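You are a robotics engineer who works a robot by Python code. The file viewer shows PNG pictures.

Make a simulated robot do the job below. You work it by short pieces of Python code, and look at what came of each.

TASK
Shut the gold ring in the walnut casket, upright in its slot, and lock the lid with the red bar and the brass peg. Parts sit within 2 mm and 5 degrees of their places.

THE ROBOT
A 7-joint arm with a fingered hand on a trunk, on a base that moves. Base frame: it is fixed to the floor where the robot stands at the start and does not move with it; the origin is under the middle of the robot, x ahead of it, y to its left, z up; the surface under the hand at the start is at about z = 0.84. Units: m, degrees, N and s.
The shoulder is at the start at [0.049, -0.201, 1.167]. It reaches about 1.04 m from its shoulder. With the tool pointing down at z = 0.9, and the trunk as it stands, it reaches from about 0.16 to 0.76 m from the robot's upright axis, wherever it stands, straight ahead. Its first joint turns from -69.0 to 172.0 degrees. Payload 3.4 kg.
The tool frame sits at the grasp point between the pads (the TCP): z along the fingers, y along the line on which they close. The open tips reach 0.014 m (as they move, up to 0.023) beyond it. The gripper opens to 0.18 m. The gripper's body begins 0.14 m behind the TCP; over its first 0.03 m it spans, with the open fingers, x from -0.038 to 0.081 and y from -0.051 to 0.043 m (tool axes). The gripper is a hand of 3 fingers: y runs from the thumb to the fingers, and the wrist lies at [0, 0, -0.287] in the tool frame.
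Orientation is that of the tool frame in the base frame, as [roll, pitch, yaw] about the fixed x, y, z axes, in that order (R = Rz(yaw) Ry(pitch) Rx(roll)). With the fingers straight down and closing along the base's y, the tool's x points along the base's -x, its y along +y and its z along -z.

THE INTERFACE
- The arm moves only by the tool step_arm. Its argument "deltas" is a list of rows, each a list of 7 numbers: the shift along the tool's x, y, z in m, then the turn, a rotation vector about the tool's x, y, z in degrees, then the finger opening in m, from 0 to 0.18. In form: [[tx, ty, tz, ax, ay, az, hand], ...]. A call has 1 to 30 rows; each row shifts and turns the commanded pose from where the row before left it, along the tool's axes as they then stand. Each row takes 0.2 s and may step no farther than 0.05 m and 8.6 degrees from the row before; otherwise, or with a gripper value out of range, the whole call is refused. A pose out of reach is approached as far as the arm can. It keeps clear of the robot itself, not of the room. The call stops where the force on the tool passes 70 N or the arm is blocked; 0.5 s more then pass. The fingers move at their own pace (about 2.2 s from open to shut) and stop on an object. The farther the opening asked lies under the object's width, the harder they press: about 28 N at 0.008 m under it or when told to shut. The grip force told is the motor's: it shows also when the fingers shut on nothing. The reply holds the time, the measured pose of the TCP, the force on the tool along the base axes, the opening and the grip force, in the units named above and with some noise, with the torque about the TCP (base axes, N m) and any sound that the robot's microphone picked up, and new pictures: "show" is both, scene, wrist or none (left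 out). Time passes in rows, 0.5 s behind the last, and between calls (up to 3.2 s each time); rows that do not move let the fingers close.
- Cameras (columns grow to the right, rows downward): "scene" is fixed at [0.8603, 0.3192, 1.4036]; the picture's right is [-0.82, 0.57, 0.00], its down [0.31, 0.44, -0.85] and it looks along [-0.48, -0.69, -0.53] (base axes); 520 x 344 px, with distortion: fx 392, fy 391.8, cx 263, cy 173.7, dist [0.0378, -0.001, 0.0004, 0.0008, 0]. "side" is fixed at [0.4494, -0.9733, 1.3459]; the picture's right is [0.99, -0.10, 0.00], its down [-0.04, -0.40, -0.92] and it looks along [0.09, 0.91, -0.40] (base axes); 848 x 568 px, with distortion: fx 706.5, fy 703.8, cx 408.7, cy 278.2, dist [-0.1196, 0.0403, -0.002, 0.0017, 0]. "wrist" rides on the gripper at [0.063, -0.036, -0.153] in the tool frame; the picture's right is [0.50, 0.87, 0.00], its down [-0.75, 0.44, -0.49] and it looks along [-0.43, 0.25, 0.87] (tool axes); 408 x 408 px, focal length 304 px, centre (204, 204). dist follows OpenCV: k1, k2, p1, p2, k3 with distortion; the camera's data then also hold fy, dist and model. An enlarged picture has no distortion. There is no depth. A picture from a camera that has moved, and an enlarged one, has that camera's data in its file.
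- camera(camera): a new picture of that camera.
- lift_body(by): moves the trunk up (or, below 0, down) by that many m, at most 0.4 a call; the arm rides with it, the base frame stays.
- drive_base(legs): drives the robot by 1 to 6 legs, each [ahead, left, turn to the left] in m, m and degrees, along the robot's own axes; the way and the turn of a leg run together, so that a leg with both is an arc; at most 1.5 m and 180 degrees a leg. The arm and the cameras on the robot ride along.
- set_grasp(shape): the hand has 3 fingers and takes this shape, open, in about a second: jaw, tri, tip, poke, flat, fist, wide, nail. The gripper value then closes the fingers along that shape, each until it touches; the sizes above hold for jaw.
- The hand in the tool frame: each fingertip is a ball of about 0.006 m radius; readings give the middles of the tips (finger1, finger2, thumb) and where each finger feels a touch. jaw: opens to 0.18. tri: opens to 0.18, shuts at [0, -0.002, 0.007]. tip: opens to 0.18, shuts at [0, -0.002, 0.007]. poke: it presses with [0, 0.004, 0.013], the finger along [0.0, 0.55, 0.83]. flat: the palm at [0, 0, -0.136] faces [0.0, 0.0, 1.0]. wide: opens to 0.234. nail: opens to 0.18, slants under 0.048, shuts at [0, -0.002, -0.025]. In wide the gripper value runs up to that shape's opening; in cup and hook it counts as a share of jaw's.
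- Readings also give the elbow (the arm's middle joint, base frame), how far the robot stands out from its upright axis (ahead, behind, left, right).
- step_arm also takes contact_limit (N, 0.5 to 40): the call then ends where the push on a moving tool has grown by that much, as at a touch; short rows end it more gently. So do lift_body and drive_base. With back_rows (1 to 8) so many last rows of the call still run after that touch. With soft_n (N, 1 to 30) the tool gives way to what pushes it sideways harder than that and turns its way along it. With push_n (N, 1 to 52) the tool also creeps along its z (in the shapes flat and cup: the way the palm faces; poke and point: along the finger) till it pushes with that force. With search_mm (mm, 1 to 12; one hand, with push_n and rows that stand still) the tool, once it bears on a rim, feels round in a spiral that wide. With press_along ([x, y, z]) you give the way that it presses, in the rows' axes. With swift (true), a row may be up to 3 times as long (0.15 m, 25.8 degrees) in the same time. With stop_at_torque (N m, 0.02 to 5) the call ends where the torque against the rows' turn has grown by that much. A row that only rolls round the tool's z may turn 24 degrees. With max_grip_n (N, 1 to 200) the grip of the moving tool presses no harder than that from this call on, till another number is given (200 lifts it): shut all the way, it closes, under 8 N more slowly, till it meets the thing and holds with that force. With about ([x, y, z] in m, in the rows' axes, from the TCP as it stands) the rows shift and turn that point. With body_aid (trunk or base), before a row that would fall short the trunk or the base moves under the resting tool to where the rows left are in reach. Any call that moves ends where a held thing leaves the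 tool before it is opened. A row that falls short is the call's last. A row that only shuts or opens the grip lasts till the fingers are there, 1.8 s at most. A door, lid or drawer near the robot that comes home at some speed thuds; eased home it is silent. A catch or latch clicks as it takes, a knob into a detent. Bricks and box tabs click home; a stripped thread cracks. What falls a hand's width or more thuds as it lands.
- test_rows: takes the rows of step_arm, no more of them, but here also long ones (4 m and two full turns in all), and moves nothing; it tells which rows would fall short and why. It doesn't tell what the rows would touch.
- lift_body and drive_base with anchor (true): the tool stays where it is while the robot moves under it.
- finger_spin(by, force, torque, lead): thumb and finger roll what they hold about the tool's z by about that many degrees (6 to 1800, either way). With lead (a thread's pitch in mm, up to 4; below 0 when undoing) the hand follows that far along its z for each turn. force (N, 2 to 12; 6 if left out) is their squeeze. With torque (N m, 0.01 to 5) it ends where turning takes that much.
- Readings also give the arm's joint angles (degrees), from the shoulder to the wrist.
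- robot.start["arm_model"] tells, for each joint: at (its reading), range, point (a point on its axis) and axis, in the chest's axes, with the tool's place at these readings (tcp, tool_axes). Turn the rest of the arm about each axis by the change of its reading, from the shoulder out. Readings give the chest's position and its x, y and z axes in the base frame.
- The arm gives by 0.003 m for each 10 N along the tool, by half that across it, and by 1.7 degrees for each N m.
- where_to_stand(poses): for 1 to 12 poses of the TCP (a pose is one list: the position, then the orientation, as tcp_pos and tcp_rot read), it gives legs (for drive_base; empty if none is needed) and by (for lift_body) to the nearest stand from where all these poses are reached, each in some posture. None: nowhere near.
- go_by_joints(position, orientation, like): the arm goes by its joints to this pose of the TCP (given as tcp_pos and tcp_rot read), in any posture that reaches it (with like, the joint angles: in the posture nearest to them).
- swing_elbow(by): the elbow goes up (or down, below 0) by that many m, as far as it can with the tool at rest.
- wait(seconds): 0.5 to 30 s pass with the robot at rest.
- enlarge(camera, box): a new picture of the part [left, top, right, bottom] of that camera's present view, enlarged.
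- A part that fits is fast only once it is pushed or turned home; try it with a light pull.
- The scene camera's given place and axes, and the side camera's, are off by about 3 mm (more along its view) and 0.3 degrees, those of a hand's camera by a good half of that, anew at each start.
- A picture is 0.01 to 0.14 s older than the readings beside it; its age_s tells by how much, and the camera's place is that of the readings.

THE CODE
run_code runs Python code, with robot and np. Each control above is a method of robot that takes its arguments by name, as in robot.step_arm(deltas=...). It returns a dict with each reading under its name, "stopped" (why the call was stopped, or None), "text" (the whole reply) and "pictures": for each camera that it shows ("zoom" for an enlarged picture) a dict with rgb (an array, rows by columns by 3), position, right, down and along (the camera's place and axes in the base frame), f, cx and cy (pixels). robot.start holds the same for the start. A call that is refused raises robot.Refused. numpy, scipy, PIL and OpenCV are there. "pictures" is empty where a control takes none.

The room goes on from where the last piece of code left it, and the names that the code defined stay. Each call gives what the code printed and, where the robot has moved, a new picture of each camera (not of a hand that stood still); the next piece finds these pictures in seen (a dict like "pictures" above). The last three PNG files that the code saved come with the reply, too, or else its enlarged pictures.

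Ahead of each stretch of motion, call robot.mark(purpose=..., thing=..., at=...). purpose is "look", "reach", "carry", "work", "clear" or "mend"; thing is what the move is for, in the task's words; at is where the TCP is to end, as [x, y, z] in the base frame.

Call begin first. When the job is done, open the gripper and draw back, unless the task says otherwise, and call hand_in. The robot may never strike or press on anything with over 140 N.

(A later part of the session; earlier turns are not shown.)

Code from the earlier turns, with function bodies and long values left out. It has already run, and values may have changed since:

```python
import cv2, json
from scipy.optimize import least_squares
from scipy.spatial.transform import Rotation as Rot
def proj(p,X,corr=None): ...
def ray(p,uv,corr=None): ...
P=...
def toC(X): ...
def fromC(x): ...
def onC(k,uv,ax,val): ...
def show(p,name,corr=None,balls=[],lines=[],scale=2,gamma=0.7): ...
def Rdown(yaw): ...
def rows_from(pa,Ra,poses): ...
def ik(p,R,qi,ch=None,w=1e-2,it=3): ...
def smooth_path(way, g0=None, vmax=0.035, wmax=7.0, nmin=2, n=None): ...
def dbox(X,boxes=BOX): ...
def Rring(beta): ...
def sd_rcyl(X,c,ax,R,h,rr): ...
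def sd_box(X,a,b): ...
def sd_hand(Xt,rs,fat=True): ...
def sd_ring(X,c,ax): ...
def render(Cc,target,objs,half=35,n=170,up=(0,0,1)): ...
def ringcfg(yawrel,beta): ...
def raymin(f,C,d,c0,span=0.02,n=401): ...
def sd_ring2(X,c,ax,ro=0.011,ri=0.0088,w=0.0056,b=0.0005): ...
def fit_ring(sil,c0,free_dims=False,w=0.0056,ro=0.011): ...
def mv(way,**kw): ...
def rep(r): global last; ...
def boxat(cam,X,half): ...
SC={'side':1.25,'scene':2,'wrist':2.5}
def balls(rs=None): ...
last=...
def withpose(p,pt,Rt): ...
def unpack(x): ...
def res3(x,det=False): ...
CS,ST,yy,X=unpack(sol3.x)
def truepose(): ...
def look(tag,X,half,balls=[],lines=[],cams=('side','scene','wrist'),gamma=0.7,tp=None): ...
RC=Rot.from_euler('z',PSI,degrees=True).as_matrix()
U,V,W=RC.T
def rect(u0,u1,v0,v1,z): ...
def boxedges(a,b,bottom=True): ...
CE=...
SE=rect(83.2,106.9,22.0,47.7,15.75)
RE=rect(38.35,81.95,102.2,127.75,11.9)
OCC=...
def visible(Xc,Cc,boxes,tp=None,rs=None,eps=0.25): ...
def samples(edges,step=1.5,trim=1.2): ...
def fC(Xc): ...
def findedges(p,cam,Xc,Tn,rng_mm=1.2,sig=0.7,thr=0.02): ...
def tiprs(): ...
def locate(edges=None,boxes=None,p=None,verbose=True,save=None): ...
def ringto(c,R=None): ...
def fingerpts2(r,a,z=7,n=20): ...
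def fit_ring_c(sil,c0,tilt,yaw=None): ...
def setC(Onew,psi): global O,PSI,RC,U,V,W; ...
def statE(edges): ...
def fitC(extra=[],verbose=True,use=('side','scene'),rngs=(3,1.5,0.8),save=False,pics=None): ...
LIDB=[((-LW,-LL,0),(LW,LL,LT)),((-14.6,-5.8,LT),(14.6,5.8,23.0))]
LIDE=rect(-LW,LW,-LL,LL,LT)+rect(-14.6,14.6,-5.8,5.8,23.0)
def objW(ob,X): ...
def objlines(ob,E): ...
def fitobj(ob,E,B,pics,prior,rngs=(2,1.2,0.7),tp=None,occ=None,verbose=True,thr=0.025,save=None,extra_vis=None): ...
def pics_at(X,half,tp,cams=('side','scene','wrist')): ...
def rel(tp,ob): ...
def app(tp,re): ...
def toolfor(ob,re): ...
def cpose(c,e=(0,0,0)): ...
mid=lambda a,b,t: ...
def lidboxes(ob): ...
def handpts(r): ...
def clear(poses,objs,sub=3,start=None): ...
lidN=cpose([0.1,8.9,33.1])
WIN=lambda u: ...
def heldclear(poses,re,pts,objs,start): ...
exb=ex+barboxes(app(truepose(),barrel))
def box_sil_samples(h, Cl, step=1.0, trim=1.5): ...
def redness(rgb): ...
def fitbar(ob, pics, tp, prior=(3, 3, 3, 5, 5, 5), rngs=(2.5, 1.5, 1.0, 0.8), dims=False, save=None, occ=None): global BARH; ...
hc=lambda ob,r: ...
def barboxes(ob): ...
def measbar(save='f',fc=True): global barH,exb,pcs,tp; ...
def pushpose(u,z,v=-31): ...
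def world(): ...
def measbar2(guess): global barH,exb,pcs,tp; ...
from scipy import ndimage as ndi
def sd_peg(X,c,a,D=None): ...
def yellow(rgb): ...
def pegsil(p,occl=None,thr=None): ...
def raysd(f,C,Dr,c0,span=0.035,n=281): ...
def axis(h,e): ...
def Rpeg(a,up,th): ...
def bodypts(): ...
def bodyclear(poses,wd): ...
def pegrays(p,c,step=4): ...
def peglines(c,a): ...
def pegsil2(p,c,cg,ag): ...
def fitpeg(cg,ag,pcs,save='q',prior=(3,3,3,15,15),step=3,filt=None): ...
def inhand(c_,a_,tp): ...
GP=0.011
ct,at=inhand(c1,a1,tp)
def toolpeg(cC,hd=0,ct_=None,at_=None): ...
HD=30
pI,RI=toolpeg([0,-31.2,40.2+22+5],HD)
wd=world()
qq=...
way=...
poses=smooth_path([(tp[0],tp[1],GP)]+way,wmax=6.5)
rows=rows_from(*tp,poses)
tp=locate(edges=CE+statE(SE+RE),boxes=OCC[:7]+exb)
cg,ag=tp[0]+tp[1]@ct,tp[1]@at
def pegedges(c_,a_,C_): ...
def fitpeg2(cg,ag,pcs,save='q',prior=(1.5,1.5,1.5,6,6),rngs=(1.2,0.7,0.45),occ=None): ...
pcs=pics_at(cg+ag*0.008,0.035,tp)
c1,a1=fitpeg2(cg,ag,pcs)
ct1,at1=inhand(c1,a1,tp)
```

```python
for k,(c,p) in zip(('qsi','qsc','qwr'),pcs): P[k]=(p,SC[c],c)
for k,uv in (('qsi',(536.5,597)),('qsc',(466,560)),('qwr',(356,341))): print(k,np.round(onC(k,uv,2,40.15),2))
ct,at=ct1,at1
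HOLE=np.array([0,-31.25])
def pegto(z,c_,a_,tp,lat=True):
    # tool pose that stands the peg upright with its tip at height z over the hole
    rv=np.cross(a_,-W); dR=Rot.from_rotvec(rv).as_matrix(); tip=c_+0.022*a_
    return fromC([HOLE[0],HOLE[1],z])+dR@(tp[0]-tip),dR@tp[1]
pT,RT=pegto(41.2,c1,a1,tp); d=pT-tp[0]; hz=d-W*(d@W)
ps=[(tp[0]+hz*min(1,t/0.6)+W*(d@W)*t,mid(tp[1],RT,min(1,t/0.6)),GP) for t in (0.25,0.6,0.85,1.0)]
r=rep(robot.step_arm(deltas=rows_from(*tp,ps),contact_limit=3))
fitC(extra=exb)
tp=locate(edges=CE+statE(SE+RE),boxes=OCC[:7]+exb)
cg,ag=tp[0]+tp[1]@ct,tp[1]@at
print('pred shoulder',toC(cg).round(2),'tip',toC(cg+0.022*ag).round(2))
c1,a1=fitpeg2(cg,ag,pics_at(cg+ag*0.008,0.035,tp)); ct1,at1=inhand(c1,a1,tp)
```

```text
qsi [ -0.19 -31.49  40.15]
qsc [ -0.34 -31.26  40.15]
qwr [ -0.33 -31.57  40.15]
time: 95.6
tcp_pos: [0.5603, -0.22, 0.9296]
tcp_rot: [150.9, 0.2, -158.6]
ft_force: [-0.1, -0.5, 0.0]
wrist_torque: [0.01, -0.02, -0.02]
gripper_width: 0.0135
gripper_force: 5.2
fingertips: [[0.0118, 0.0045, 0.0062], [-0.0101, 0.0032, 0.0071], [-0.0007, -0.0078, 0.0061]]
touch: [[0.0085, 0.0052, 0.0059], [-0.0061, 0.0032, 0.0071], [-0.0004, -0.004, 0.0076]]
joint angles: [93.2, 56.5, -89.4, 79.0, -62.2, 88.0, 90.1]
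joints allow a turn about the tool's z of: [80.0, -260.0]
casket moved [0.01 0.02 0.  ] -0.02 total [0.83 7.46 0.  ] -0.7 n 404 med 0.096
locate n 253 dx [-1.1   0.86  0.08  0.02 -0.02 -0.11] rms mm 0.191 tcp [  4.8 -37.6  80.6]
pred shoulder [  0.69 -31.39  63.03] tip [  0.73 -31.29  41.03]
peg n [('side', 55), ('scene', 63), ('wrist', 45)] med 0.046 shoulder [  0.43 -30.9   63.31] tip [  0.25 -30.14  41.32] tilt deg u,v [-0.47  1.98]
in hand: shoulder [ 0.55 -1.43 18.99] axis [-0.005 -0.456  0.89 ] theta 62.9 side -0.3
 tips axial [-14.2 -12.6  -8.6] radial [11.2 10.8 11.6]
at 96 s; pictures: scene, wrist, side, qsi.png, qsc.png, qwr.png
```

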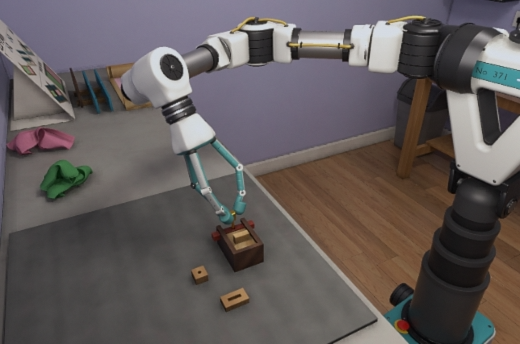

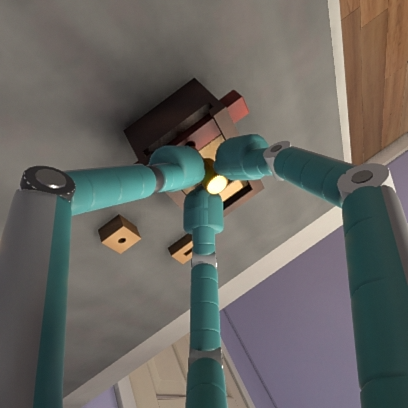

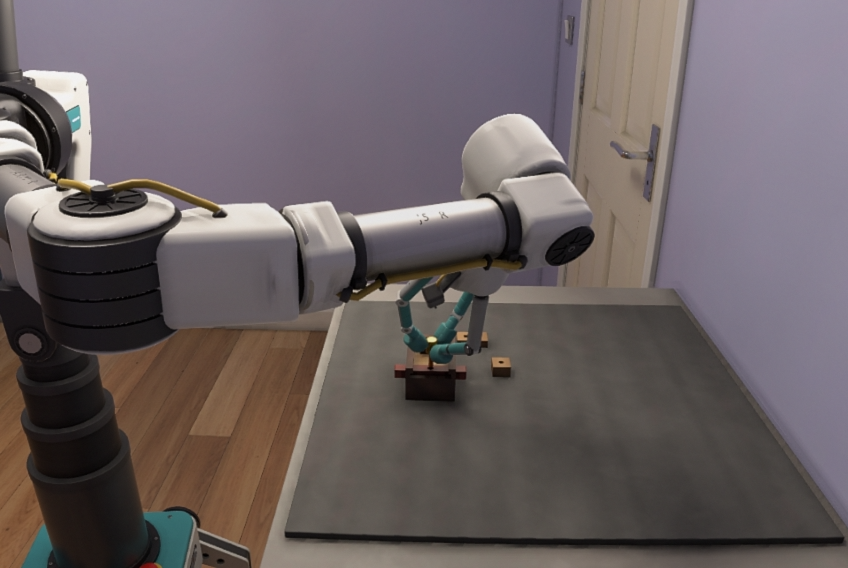

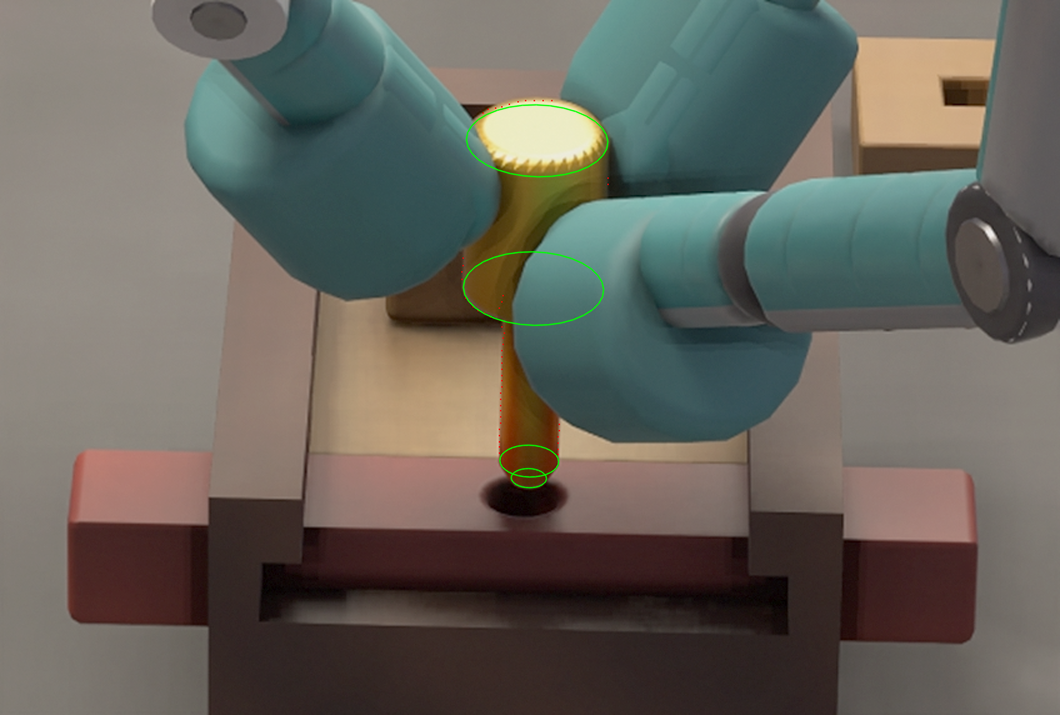

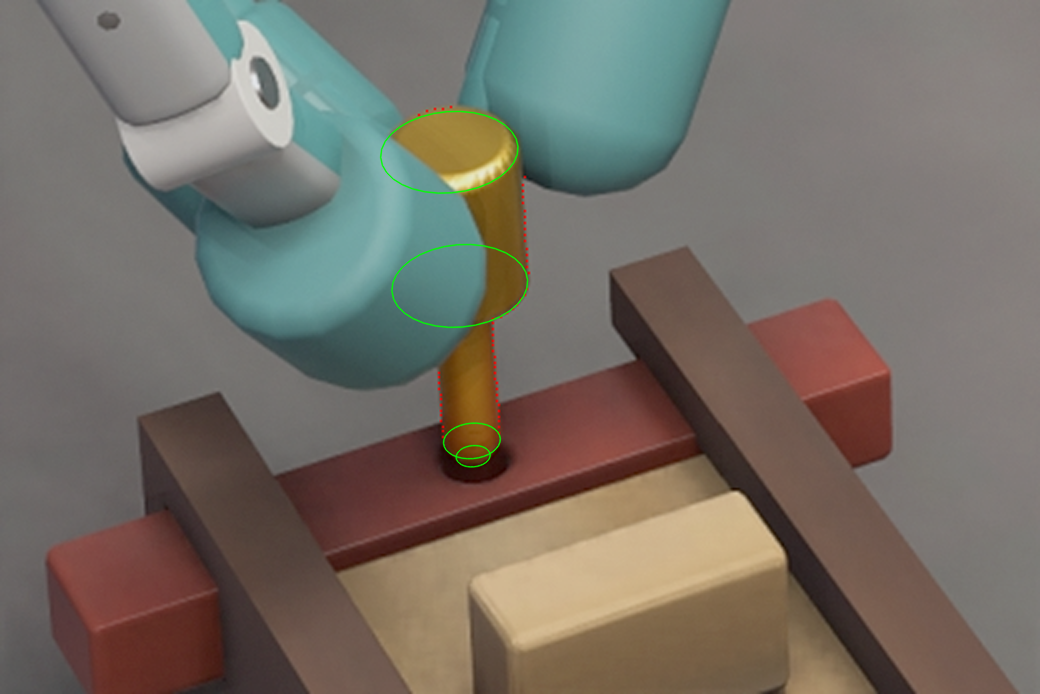

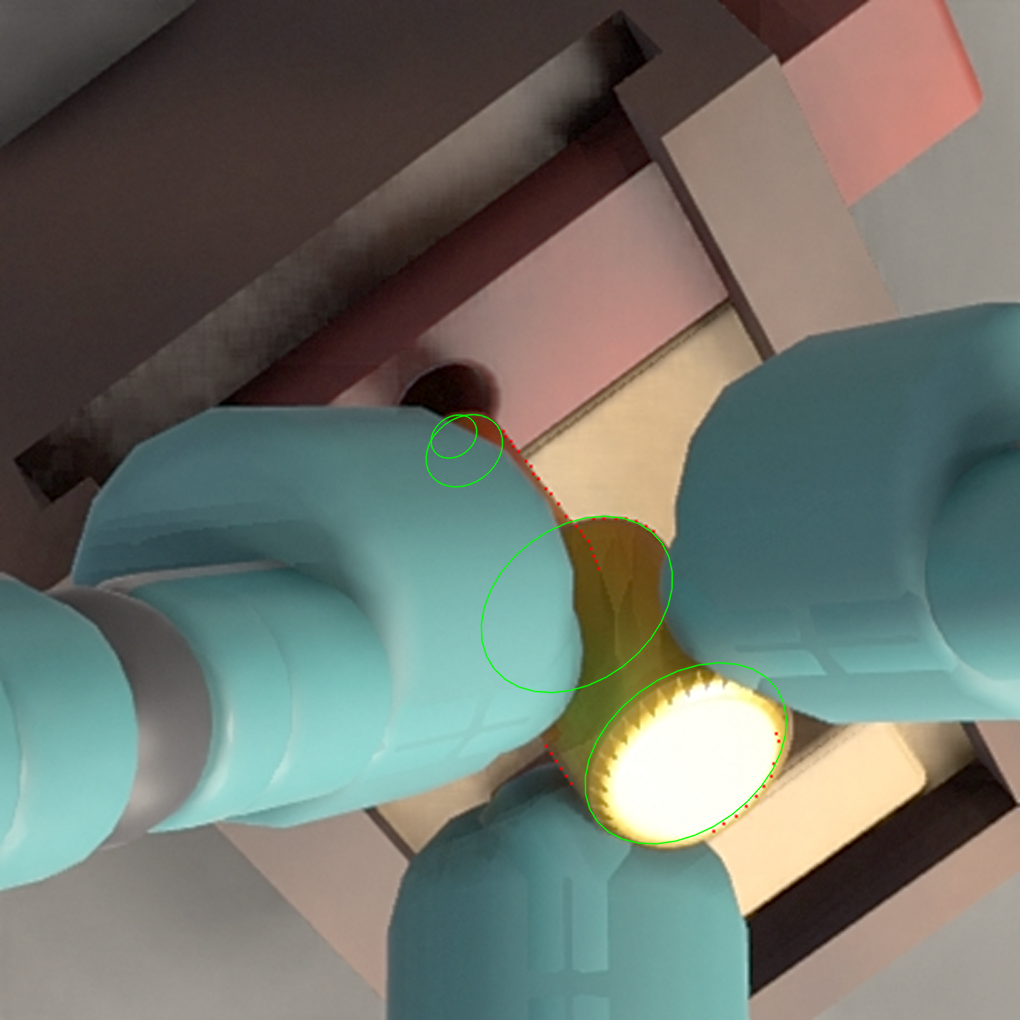

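```python
ct,at=ct1,at1
HOLE=np.array([-0.15,-31.3])
ps=[]
for z in (40.6,38.5,35.5,32.5,30,28,26,23.5,21,19.3,18.4):
    p_,R_2=pegto(z,c1,a1,tp); ps.append((p_,R_2,GP))
clear(ps[-2:],world())
robot.mark(purpose='carry',thing='brass peg',at=list(ps[-1][0]))
r=rep(robot.step_arm(deltas=rows_from(*tp,ps+[ps[-1]]*2),contact_limit=3))
fitC(extra=exb)
tp=locate(edges=CE+statE(SE+RE),boxes=OCC[:7]+exb)
cg,ag=tp[0]+tp[1]@ct,tp[1]@at
print('pred shoulder',toC(cg).round(2),'tip',toC(cg+0.022*ag).round(2))
c1,a1=fitpeg2(cg,ag,pics_at(cg,0.035,tp)); ct1,at1=inhand(c1,a1,tp)
```

```text
1 [  4. -37.  58.] 0.011 {'casket': '5.6(2)', 'lid': '9.8(1)', 'bar': '1.9(2)'}
time: 98.5
tcp_pos: [0.5592, -0.2201, 0.9068]
tcp_rot: [153.0, -0.7, -158.6]
ft_force: [0.0, 0.3, 0.1]
mean force: [0.13, -0.02, -0.62]
wrist_torque: [0.01, -0.03, 0.03]
gripper_width: 0.0121
gripper_force: 5.0
fingertips: [[0.0117, 0.006, 0.0071], [-0.0101, 0.0032, 0.0071], [-0.0007, -0.0078, 0.0061]]
touch: [[0.0078, 0.0056, 0.0071], [-0.0059, 0.0054, 0.0063], [-0.0001, -0.0037, 0.008]]
joint angles: [92.2, 55.9, -90.2, 79.5, -64.5, 86.7, 90.8]
joints allow a turn about the tool's z of: [80.0, -260.0]
casket moved [0.02 0.09 0.  ] -0.03 total [0.85 7.55 0.  ] -0.73 n 339 med 0.095
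locate n 272 dx [-0.72  0.89  0.37 -0.   -0.03 -0.08] rms mm 0.17 tcp [  4.1  -37.92  58.09]
pred shoulder [ -0.16 -31.92  40.51] tip [ -0.21 -32.05  18.51]
peg n [('side', 15), ('scene', 20), ('wrist', 15)] med 0.071 shoulder [ -0.35 -31.5   40.64] tip [ -0.17 -31.52  18.64] tilt deg u,v [ 0.48 -0.04]
in hand: shoulder [ 0.51 -0.97 19.09] axis [-0.017 -0.457  0.889] theta 62.8 side -1.0
 tips axial [-14.  -12.4  -8.4] radial [11.  11.  12.1]
at 99 s; pictures: scene, wrist, side, qsi.png, qsc.png, qwr.png
```

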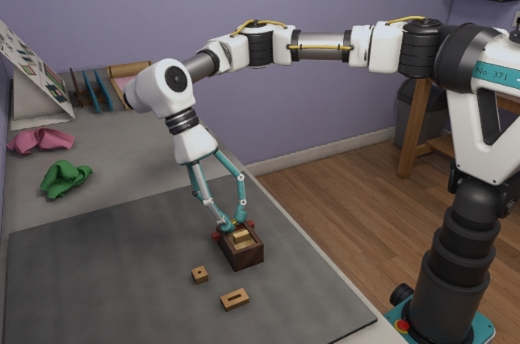

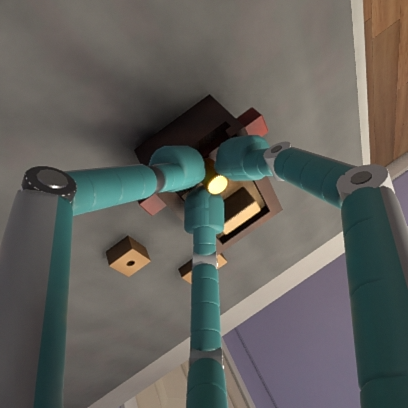

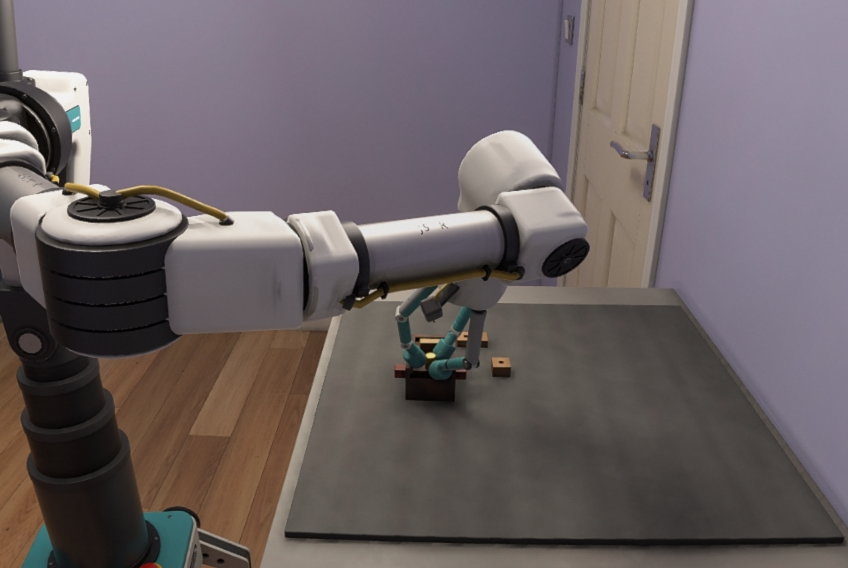

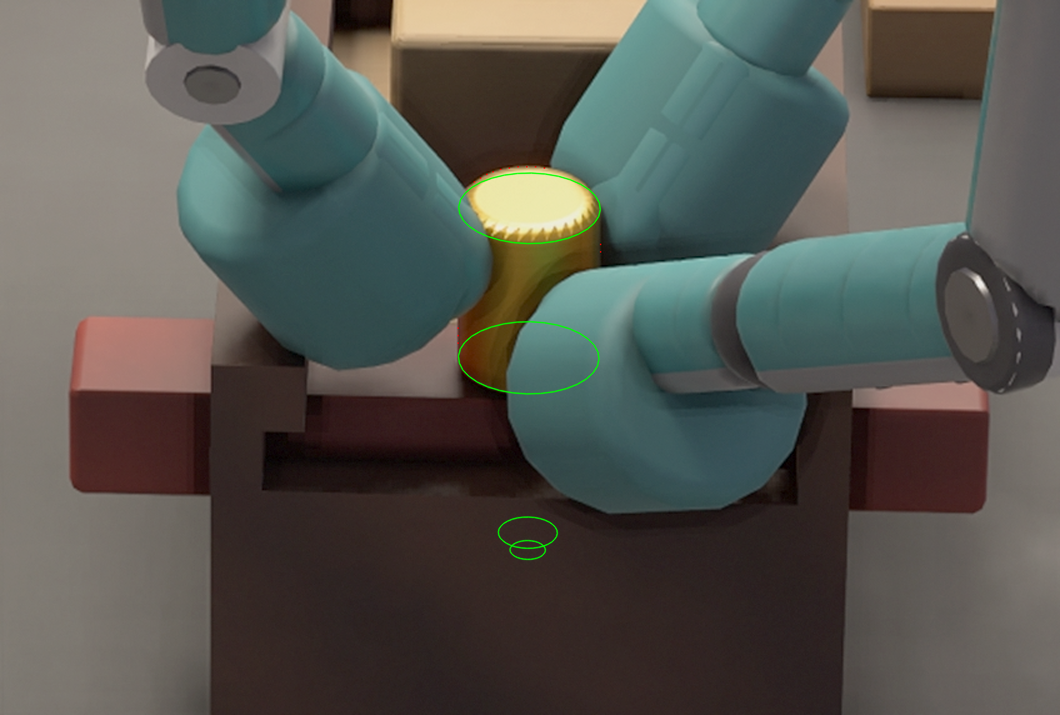

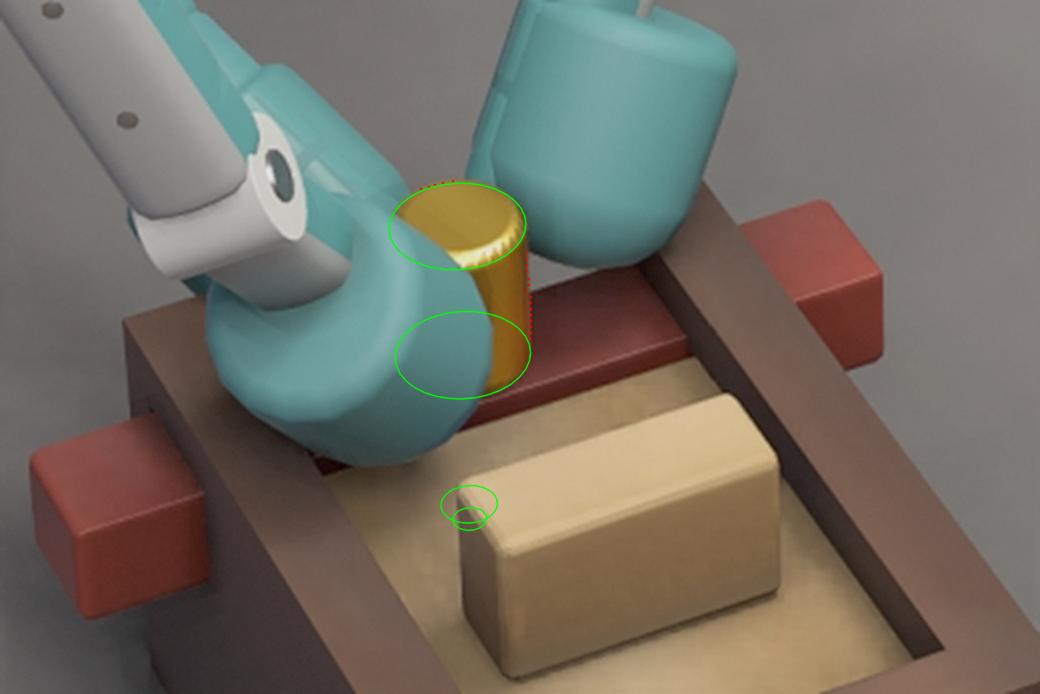

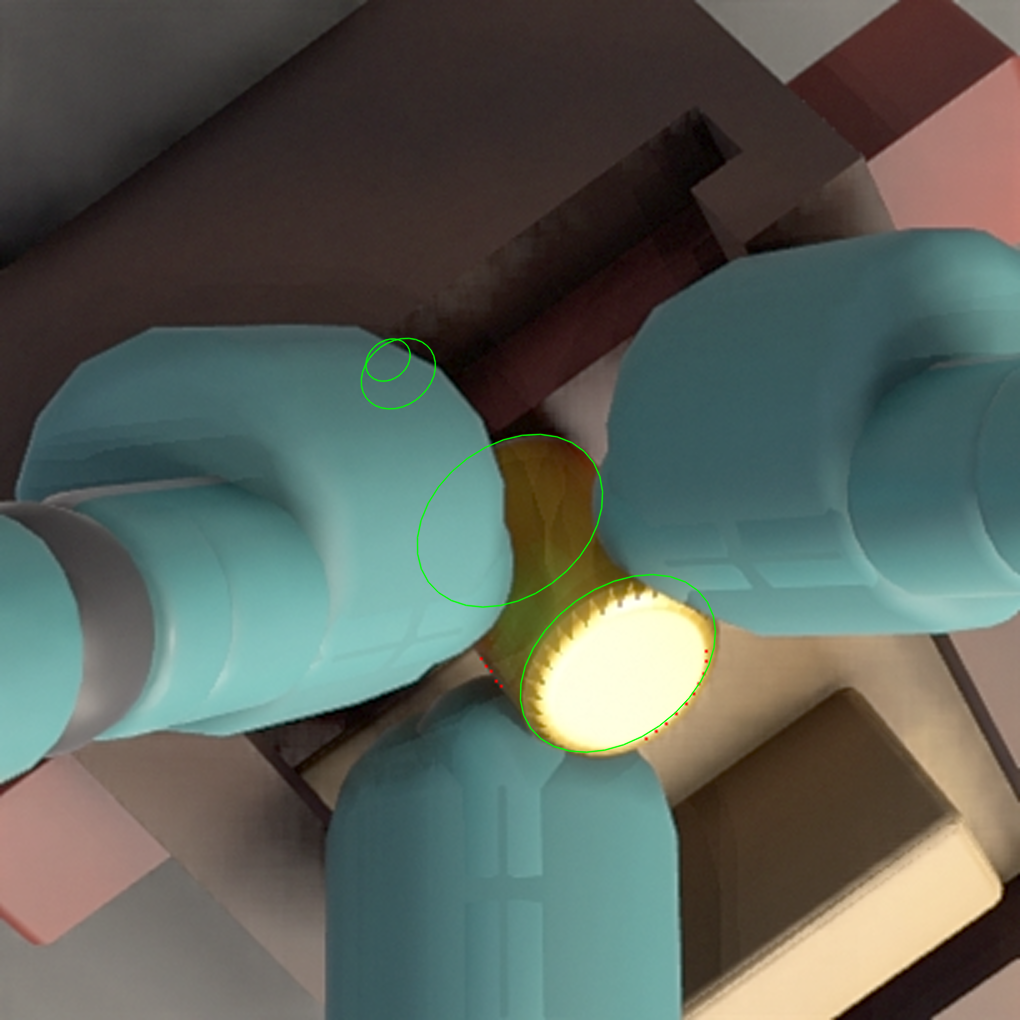

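```python
robot.mark(purpose='work',thing='brass peg',at=list(tp[0]-W*0.002))
d=tp[1].T@(-W*0.0009)
r=rep(robot.step_arm(deltas=[list(d)+[0,0,0,GP]]*2+[[0,0,0,0,0,0,GP]]*3,contact_limit=3))
fitC(extra=exb)
tp=locate(edges=CE+statE(SE+RE),boxes=OCC[:7]+exb)
c1,a1=fitpeg2(c1+W*-0.0003,a1,pics_at(c1,0.035,tp),save=None); ct1,at1=inhand(c1,a1,tp)
```

```text
time: 99.7
tcp_pos: [0.5588, -0.2194, 0.9059]
tcp_rot: [153.0, -0.7, -158.6]
ft_force: [0.5, -0.8, 2.1]
mean force: [0.41, -0.44, 1.41]
wrist_torque: [0.03, -0.02, -0.01]
gripper_width: 0.0122
gripper_force: 5.1
fingertips: [[0.0117, 0.006, 0.0071], [-0.0094, 0.0049, 0.0078], [-0.0007, -0.0078, 0.0061]]
touch: [[0.0078, 0.0055, 0.0074], [-0.0066, 0.0045, 0.0065], [0.0002, -0.0029, 0.0081]]
joint angles: [92.1, 55.8, -90.2, 79.5, -64.6, 86.6, 90.9]
joints allow a turn about the tool's z of: [80.0, -260.0]
casket moved [0.   0.01 0.  ] -0.0 total [0.85 7.56 0.  ] -0.73 n 334 med 0.093
locate n 271 dx [-0.19  0.99  0.41 -0.01 -0.01 -0.09] rms mm 0.181 tcp [  4.14 -37.18  57.22]
peg n [('side', 17), ('scene', 20), ('wrist', 16)] med 0.066 shoulder [ -0.35 -30.62  40.16] tip [ -0.25 -30.6   18.16] tilt deg u,v [0.25 0.04]
in hand: shoulder [ 0.46 -0.69 18.81] axis [-0.014 -0.455  0.89 ] theta 62.9 side -0.8
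 tips axial [-13.6 -12.2  -8.1] radial [11.1 10.  12.2]
at 100 s; pictures: scene, wrist, side, 680_zoom.png, 682_zoom.png, 684_zoom.png
```

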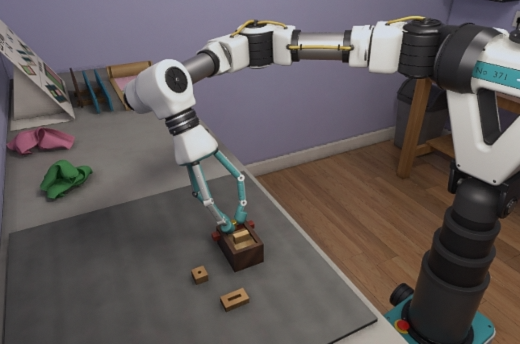

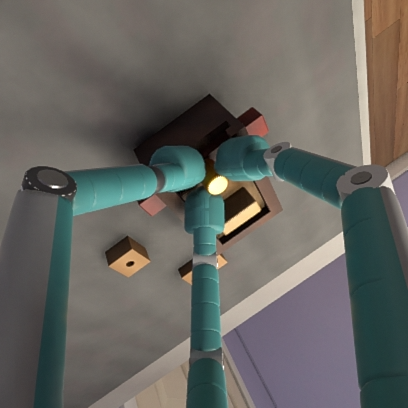

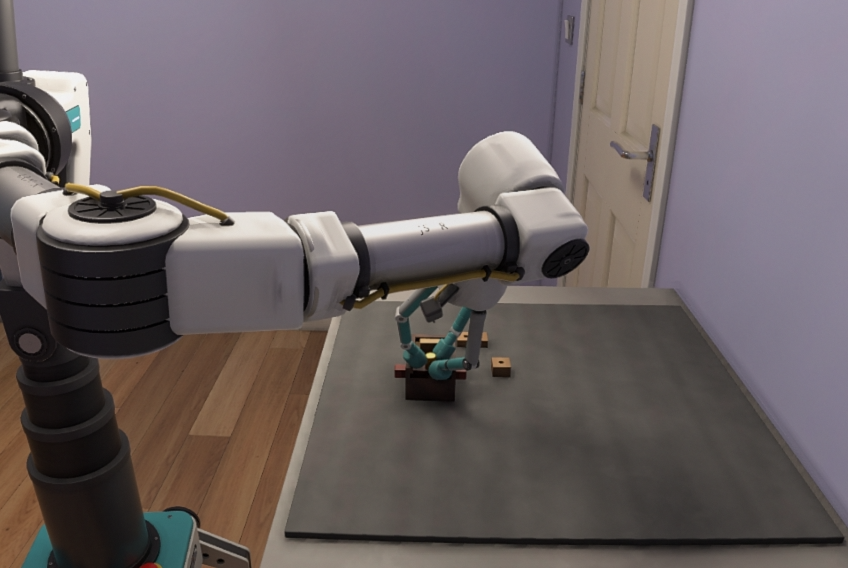

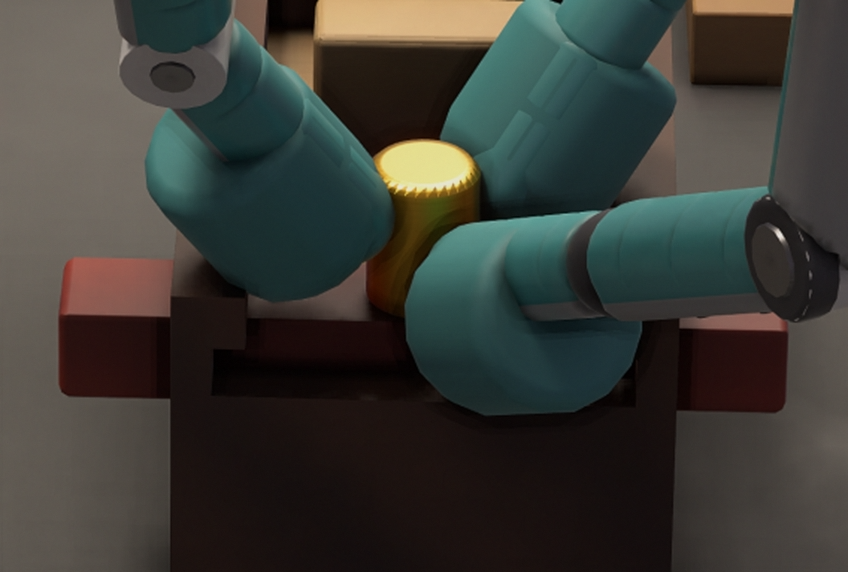

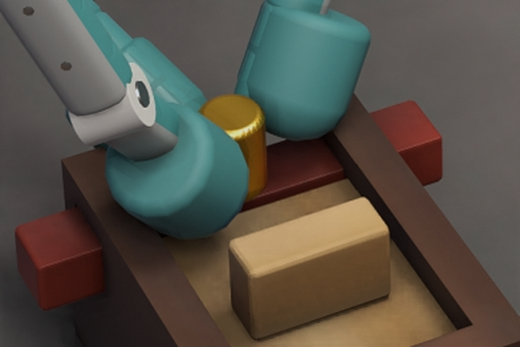

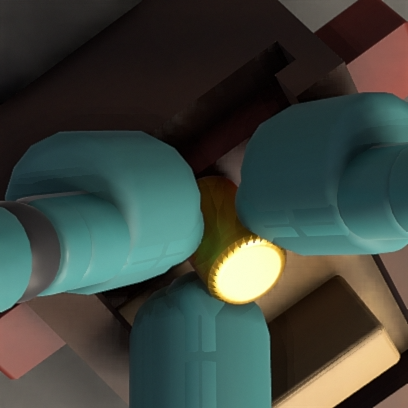

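```python
RE_=mid(tp[1],RC@Rdown(HD),0.7); pE=tp[0]+W*0.13-V*0.02
way=[(tp[0]+W*0.025,tp[1],0.027),(pE,RE_,0.09)]
poses=[(tp[0],tp[1],0.027)]+smooth_path([(tp[0],tp[1],0.027)]+way,n=8)
poses=[(p_,R_2,0.027 if i<5 else 0.09) for i,(p_,R_2,g) in enumerate(poses)]
wd=world(); wd['peg']=((fromC([0,-31,40.16]),RC),[((-7,-7,0),(7,7,18))])
clear(poses,wd,start=(tp[0],tp[1],0.02))
rows=rows_from(*tp,poses)
robot.mark(purpose='clear',thing='brass peg',at=list(pE))
r=rep(robot.step_arm(deltas=rows))
fitC(extra=exb)
tp=locate(edges=CE+statE(SE+RE),boxes=OCC[:7]+exb)
pcs=pics_at(fromC([0,-10,40]),0.055,tp)
barH=fitbar(cpose([0,-31.2,34.15]),pcs[:2],tp,rngs=(2.5,1.5,1.0,0.8),save=None)
c1,a1=fitpeg2(fromC([-0.2,-31,40.16]),-W,pcs,save=None)
for c,p in pcs: show(p,'end'+c[:2]+'.png',CS[c],scale=SC[c])
```

```text
1 [  4. -37.  57.] 0.027 {'casket': '3.7(0)', 'lid': '10.0(1)', 'bar': '3.7(2)', 'peg': '-0.2(1)'}
2 [  4. -37.  64.] 0.027 {'casket': '5.4(2)', 'lid': '12.7(1)', 'bar': '5.7(2)', 'peg': '2.0(1)'}
3 [  4. -37.  82.] 0.027 {'casket': '7.6(2)', 'lid': '18.0(1)', 'bar': '12.1(2)', 'peg': '6.2(2)'}
4 [  4. -38. 102.] 0.027 {'casket': '23.0(2)', 'peg': '14.1(2)'}
5 [  4. -40. 123.] 0.027 {}
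6 [  4. -44. 143.] 0.09 {}
7 [  4. -50. 163.] 0.09 {}
8 [  4. -55. 181.] 0.09 {}
9 [  4. -57. 187.] 0.09 {}
time: 102.9
tcp_pos: [0.5561, -0.2391, 1.0348]
tcp_rot: [171.8, -0.1, -158.6]
ft_force: [-0.1, -1.4, -0.2]
wrist_torque: [-0.01, 0.0, 0.01]
gripper_width: 0.0889
gripper_force: 0.2
fingertips: [[0.0445, 0.0259, 0.0063], [-0.0443, 0.0246, 0.0071], [-0.0001, -0.0508, 0.0071]]
joint angles: [108.9, 52.8, -89.6, 85.4, -74.8, 100.3, 103.6]
joints allow a turn about the tool's z of: [70.0, -270.0]
casket moved [-0.   -0.03  0.  ] 0.02 total [0.85 7.53 0.  ] -0.72 n 568 med 0.104
locate n 500 dx [-1.23  1.45 -0.8  -0.01 -0.26 -0.16] rms mm 0.257 tcp [  3.32 -56.59 184.92]
bar n [109, 95] med 0.039 pos [ -0.31 -31.12  34.21] rot [ 0.66 -0.    0.22] lead [-45.21 -31.3   34.2 ]
peg n [('side', 56), ('scene', 54), ('wrist', 39)] med 0.081 shoulder [ -0.35 -29.79  40.14] tip [ -0.12 -27.88  18.23] tilt deg u,v [0.61 4.98]
at 103 s; pictures: scene, wrist, side, endsi.png, endsc.png, endwr.png
```

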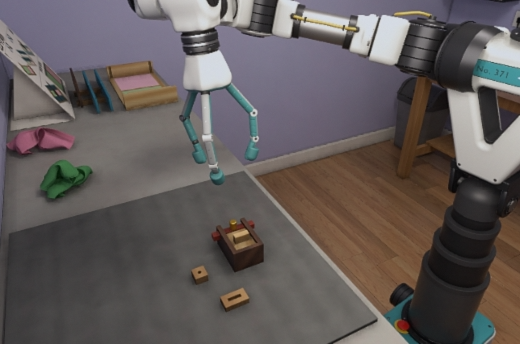

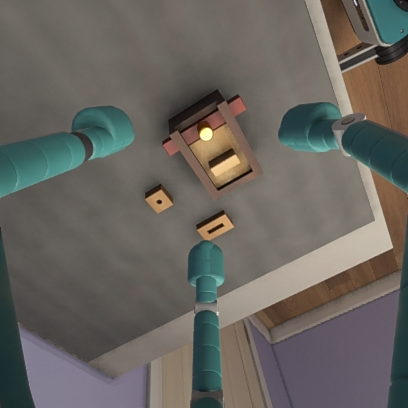

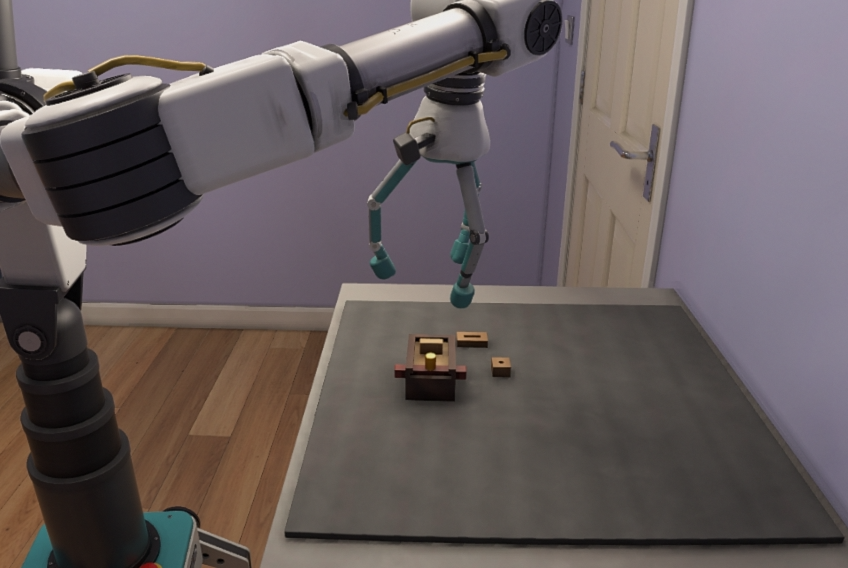

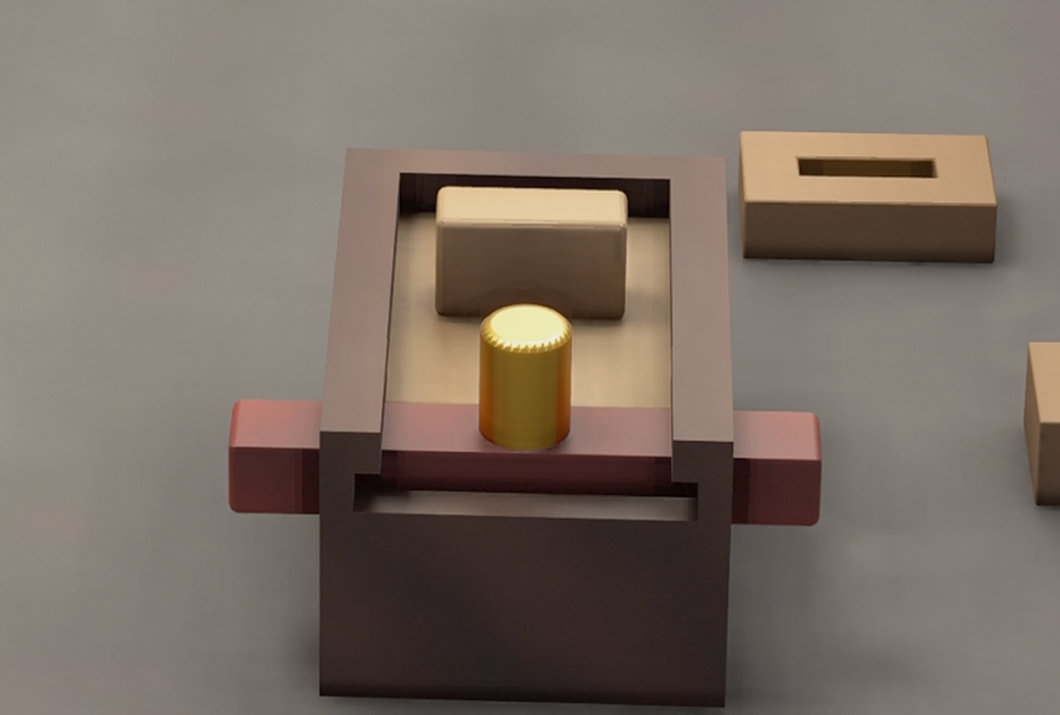

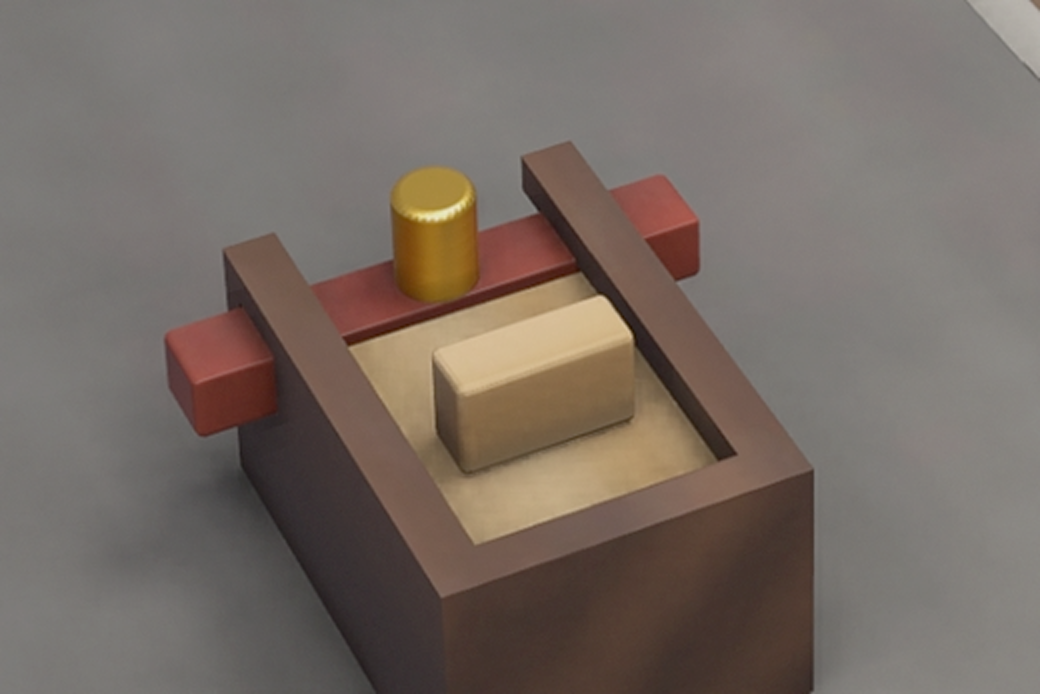

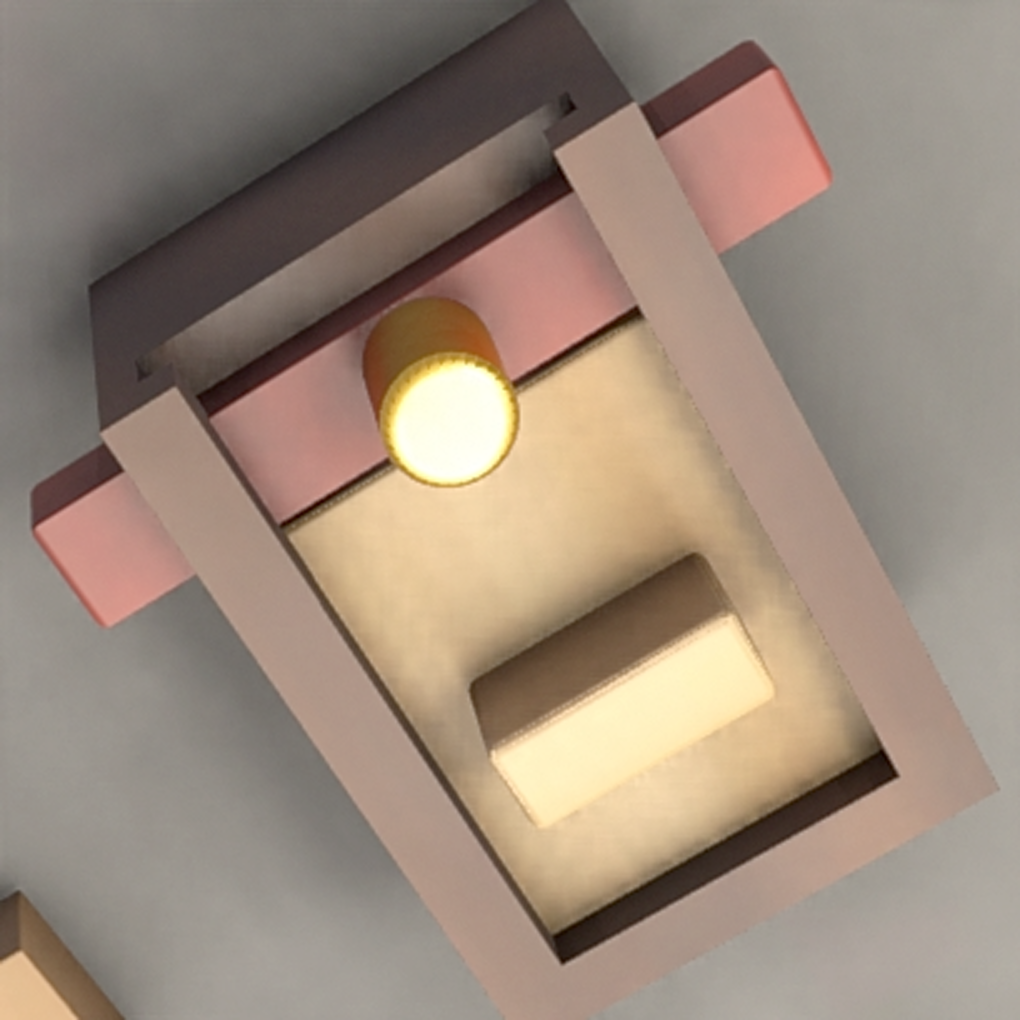

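```python
pc2=pics_at(fromC([0,-31,49]),0.02,tp)
for use in ([0,1],[0,1,2]):
    fitpeg2(fromC([-0.3,-30.8,40.16]),-W,[pc2[i] for i in use],save=None,rngs=(0.7,0.45,0.3))
cu=fromC([-0.3,-30.8,40.16])
for c,p in pc2:
    X,T=pegedges(cu,-W,np.array(p['position'])); X=X[toC(X)[:,2]>40]
    show(p,'v'+c[:2]+'.png',CS[c],balls=[(x,0.00004) for x in X],scale=SC[c])
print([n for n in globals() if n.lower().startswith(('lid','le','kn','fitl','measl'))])
print(toC(lidN[0]),LIDB)
```

```text
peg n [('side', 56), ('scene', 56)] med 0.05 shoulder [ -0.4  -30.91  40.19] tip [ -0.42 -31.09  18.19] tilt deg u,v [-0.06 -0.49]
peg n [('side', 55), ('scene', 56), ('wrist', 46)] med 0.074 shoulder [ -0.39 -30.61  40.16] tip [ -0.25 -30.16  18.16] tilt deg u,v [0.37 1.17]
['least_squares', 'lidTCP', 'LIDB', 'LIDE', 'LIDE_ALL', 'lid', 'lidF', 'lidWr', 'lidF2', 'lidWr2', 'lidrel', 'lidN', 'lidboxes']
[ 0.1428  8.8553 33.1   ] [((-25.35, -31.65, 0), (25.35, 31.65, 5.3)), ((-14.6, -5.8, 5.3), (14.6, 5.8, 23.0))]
at 103 s; pictures: vsi.png, vsc.png, vwr.png
```

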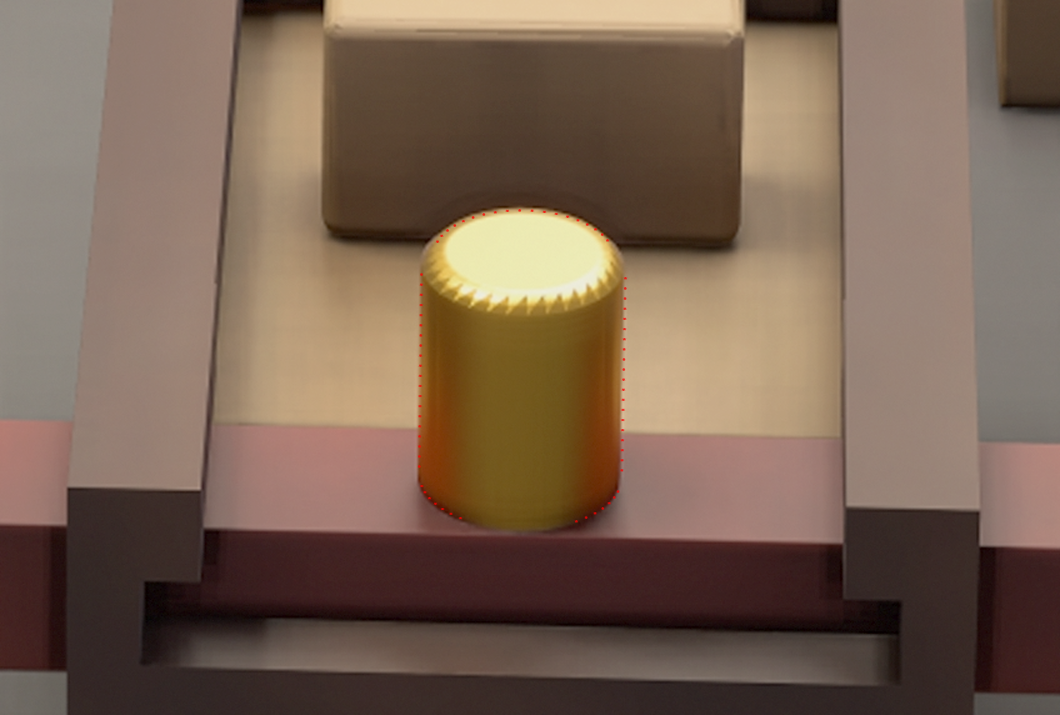

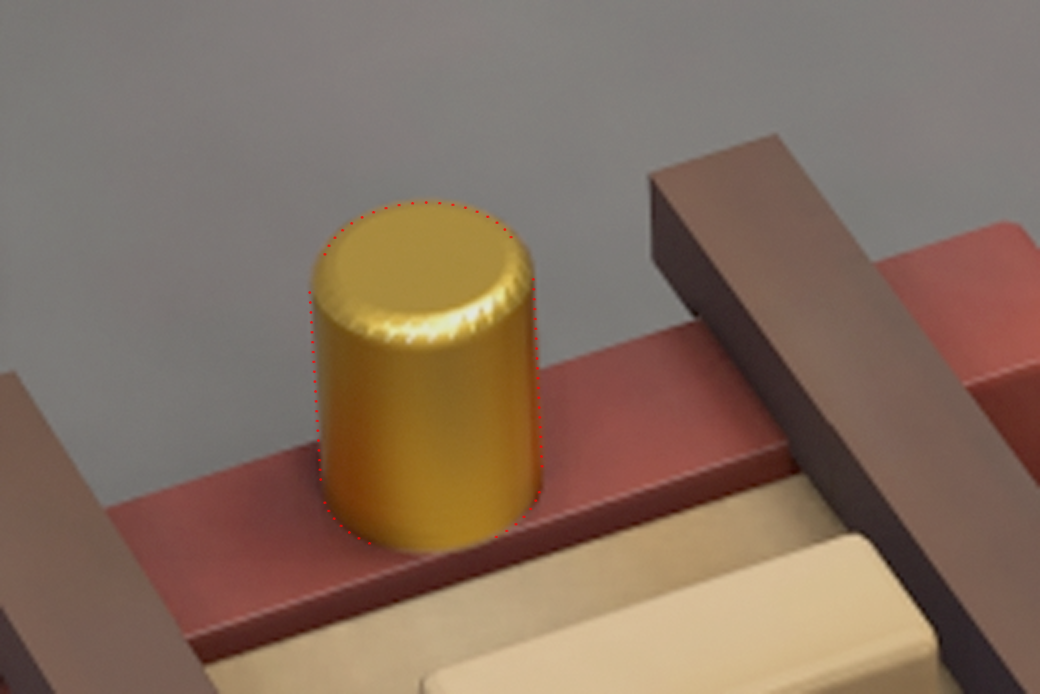

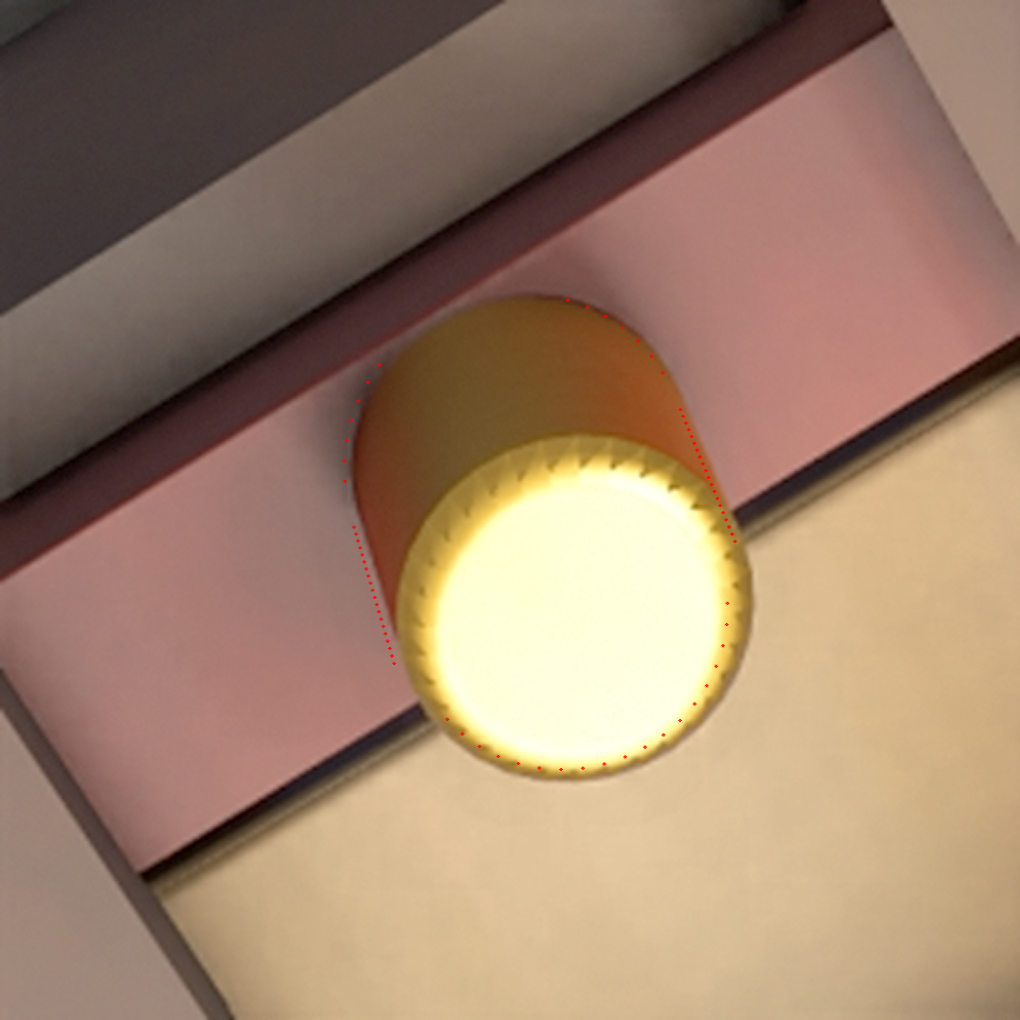

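```python
pcs=pics_at(fromC([0,5,42]),0.045,tp)
lz=fitobj(lidN,LIDE,LIDB,pcs[:2],prior=[1,1,1,2,2,2],tp=tp,occ=OCC[:7]+barboxes(barH)+[((-7.5,-38,40),(7,-24,58.2))],save='lz')
```

```text
obj d [-0.44  0.47  0.43 -0.42 -0.01  0.12] n [62, 98] med 0.075 pos [-0.3   9.33 33.53] rot [-0.42 -0.01  0.15]
at 103 s; pictures: lzsi.png, lzsc.png
```

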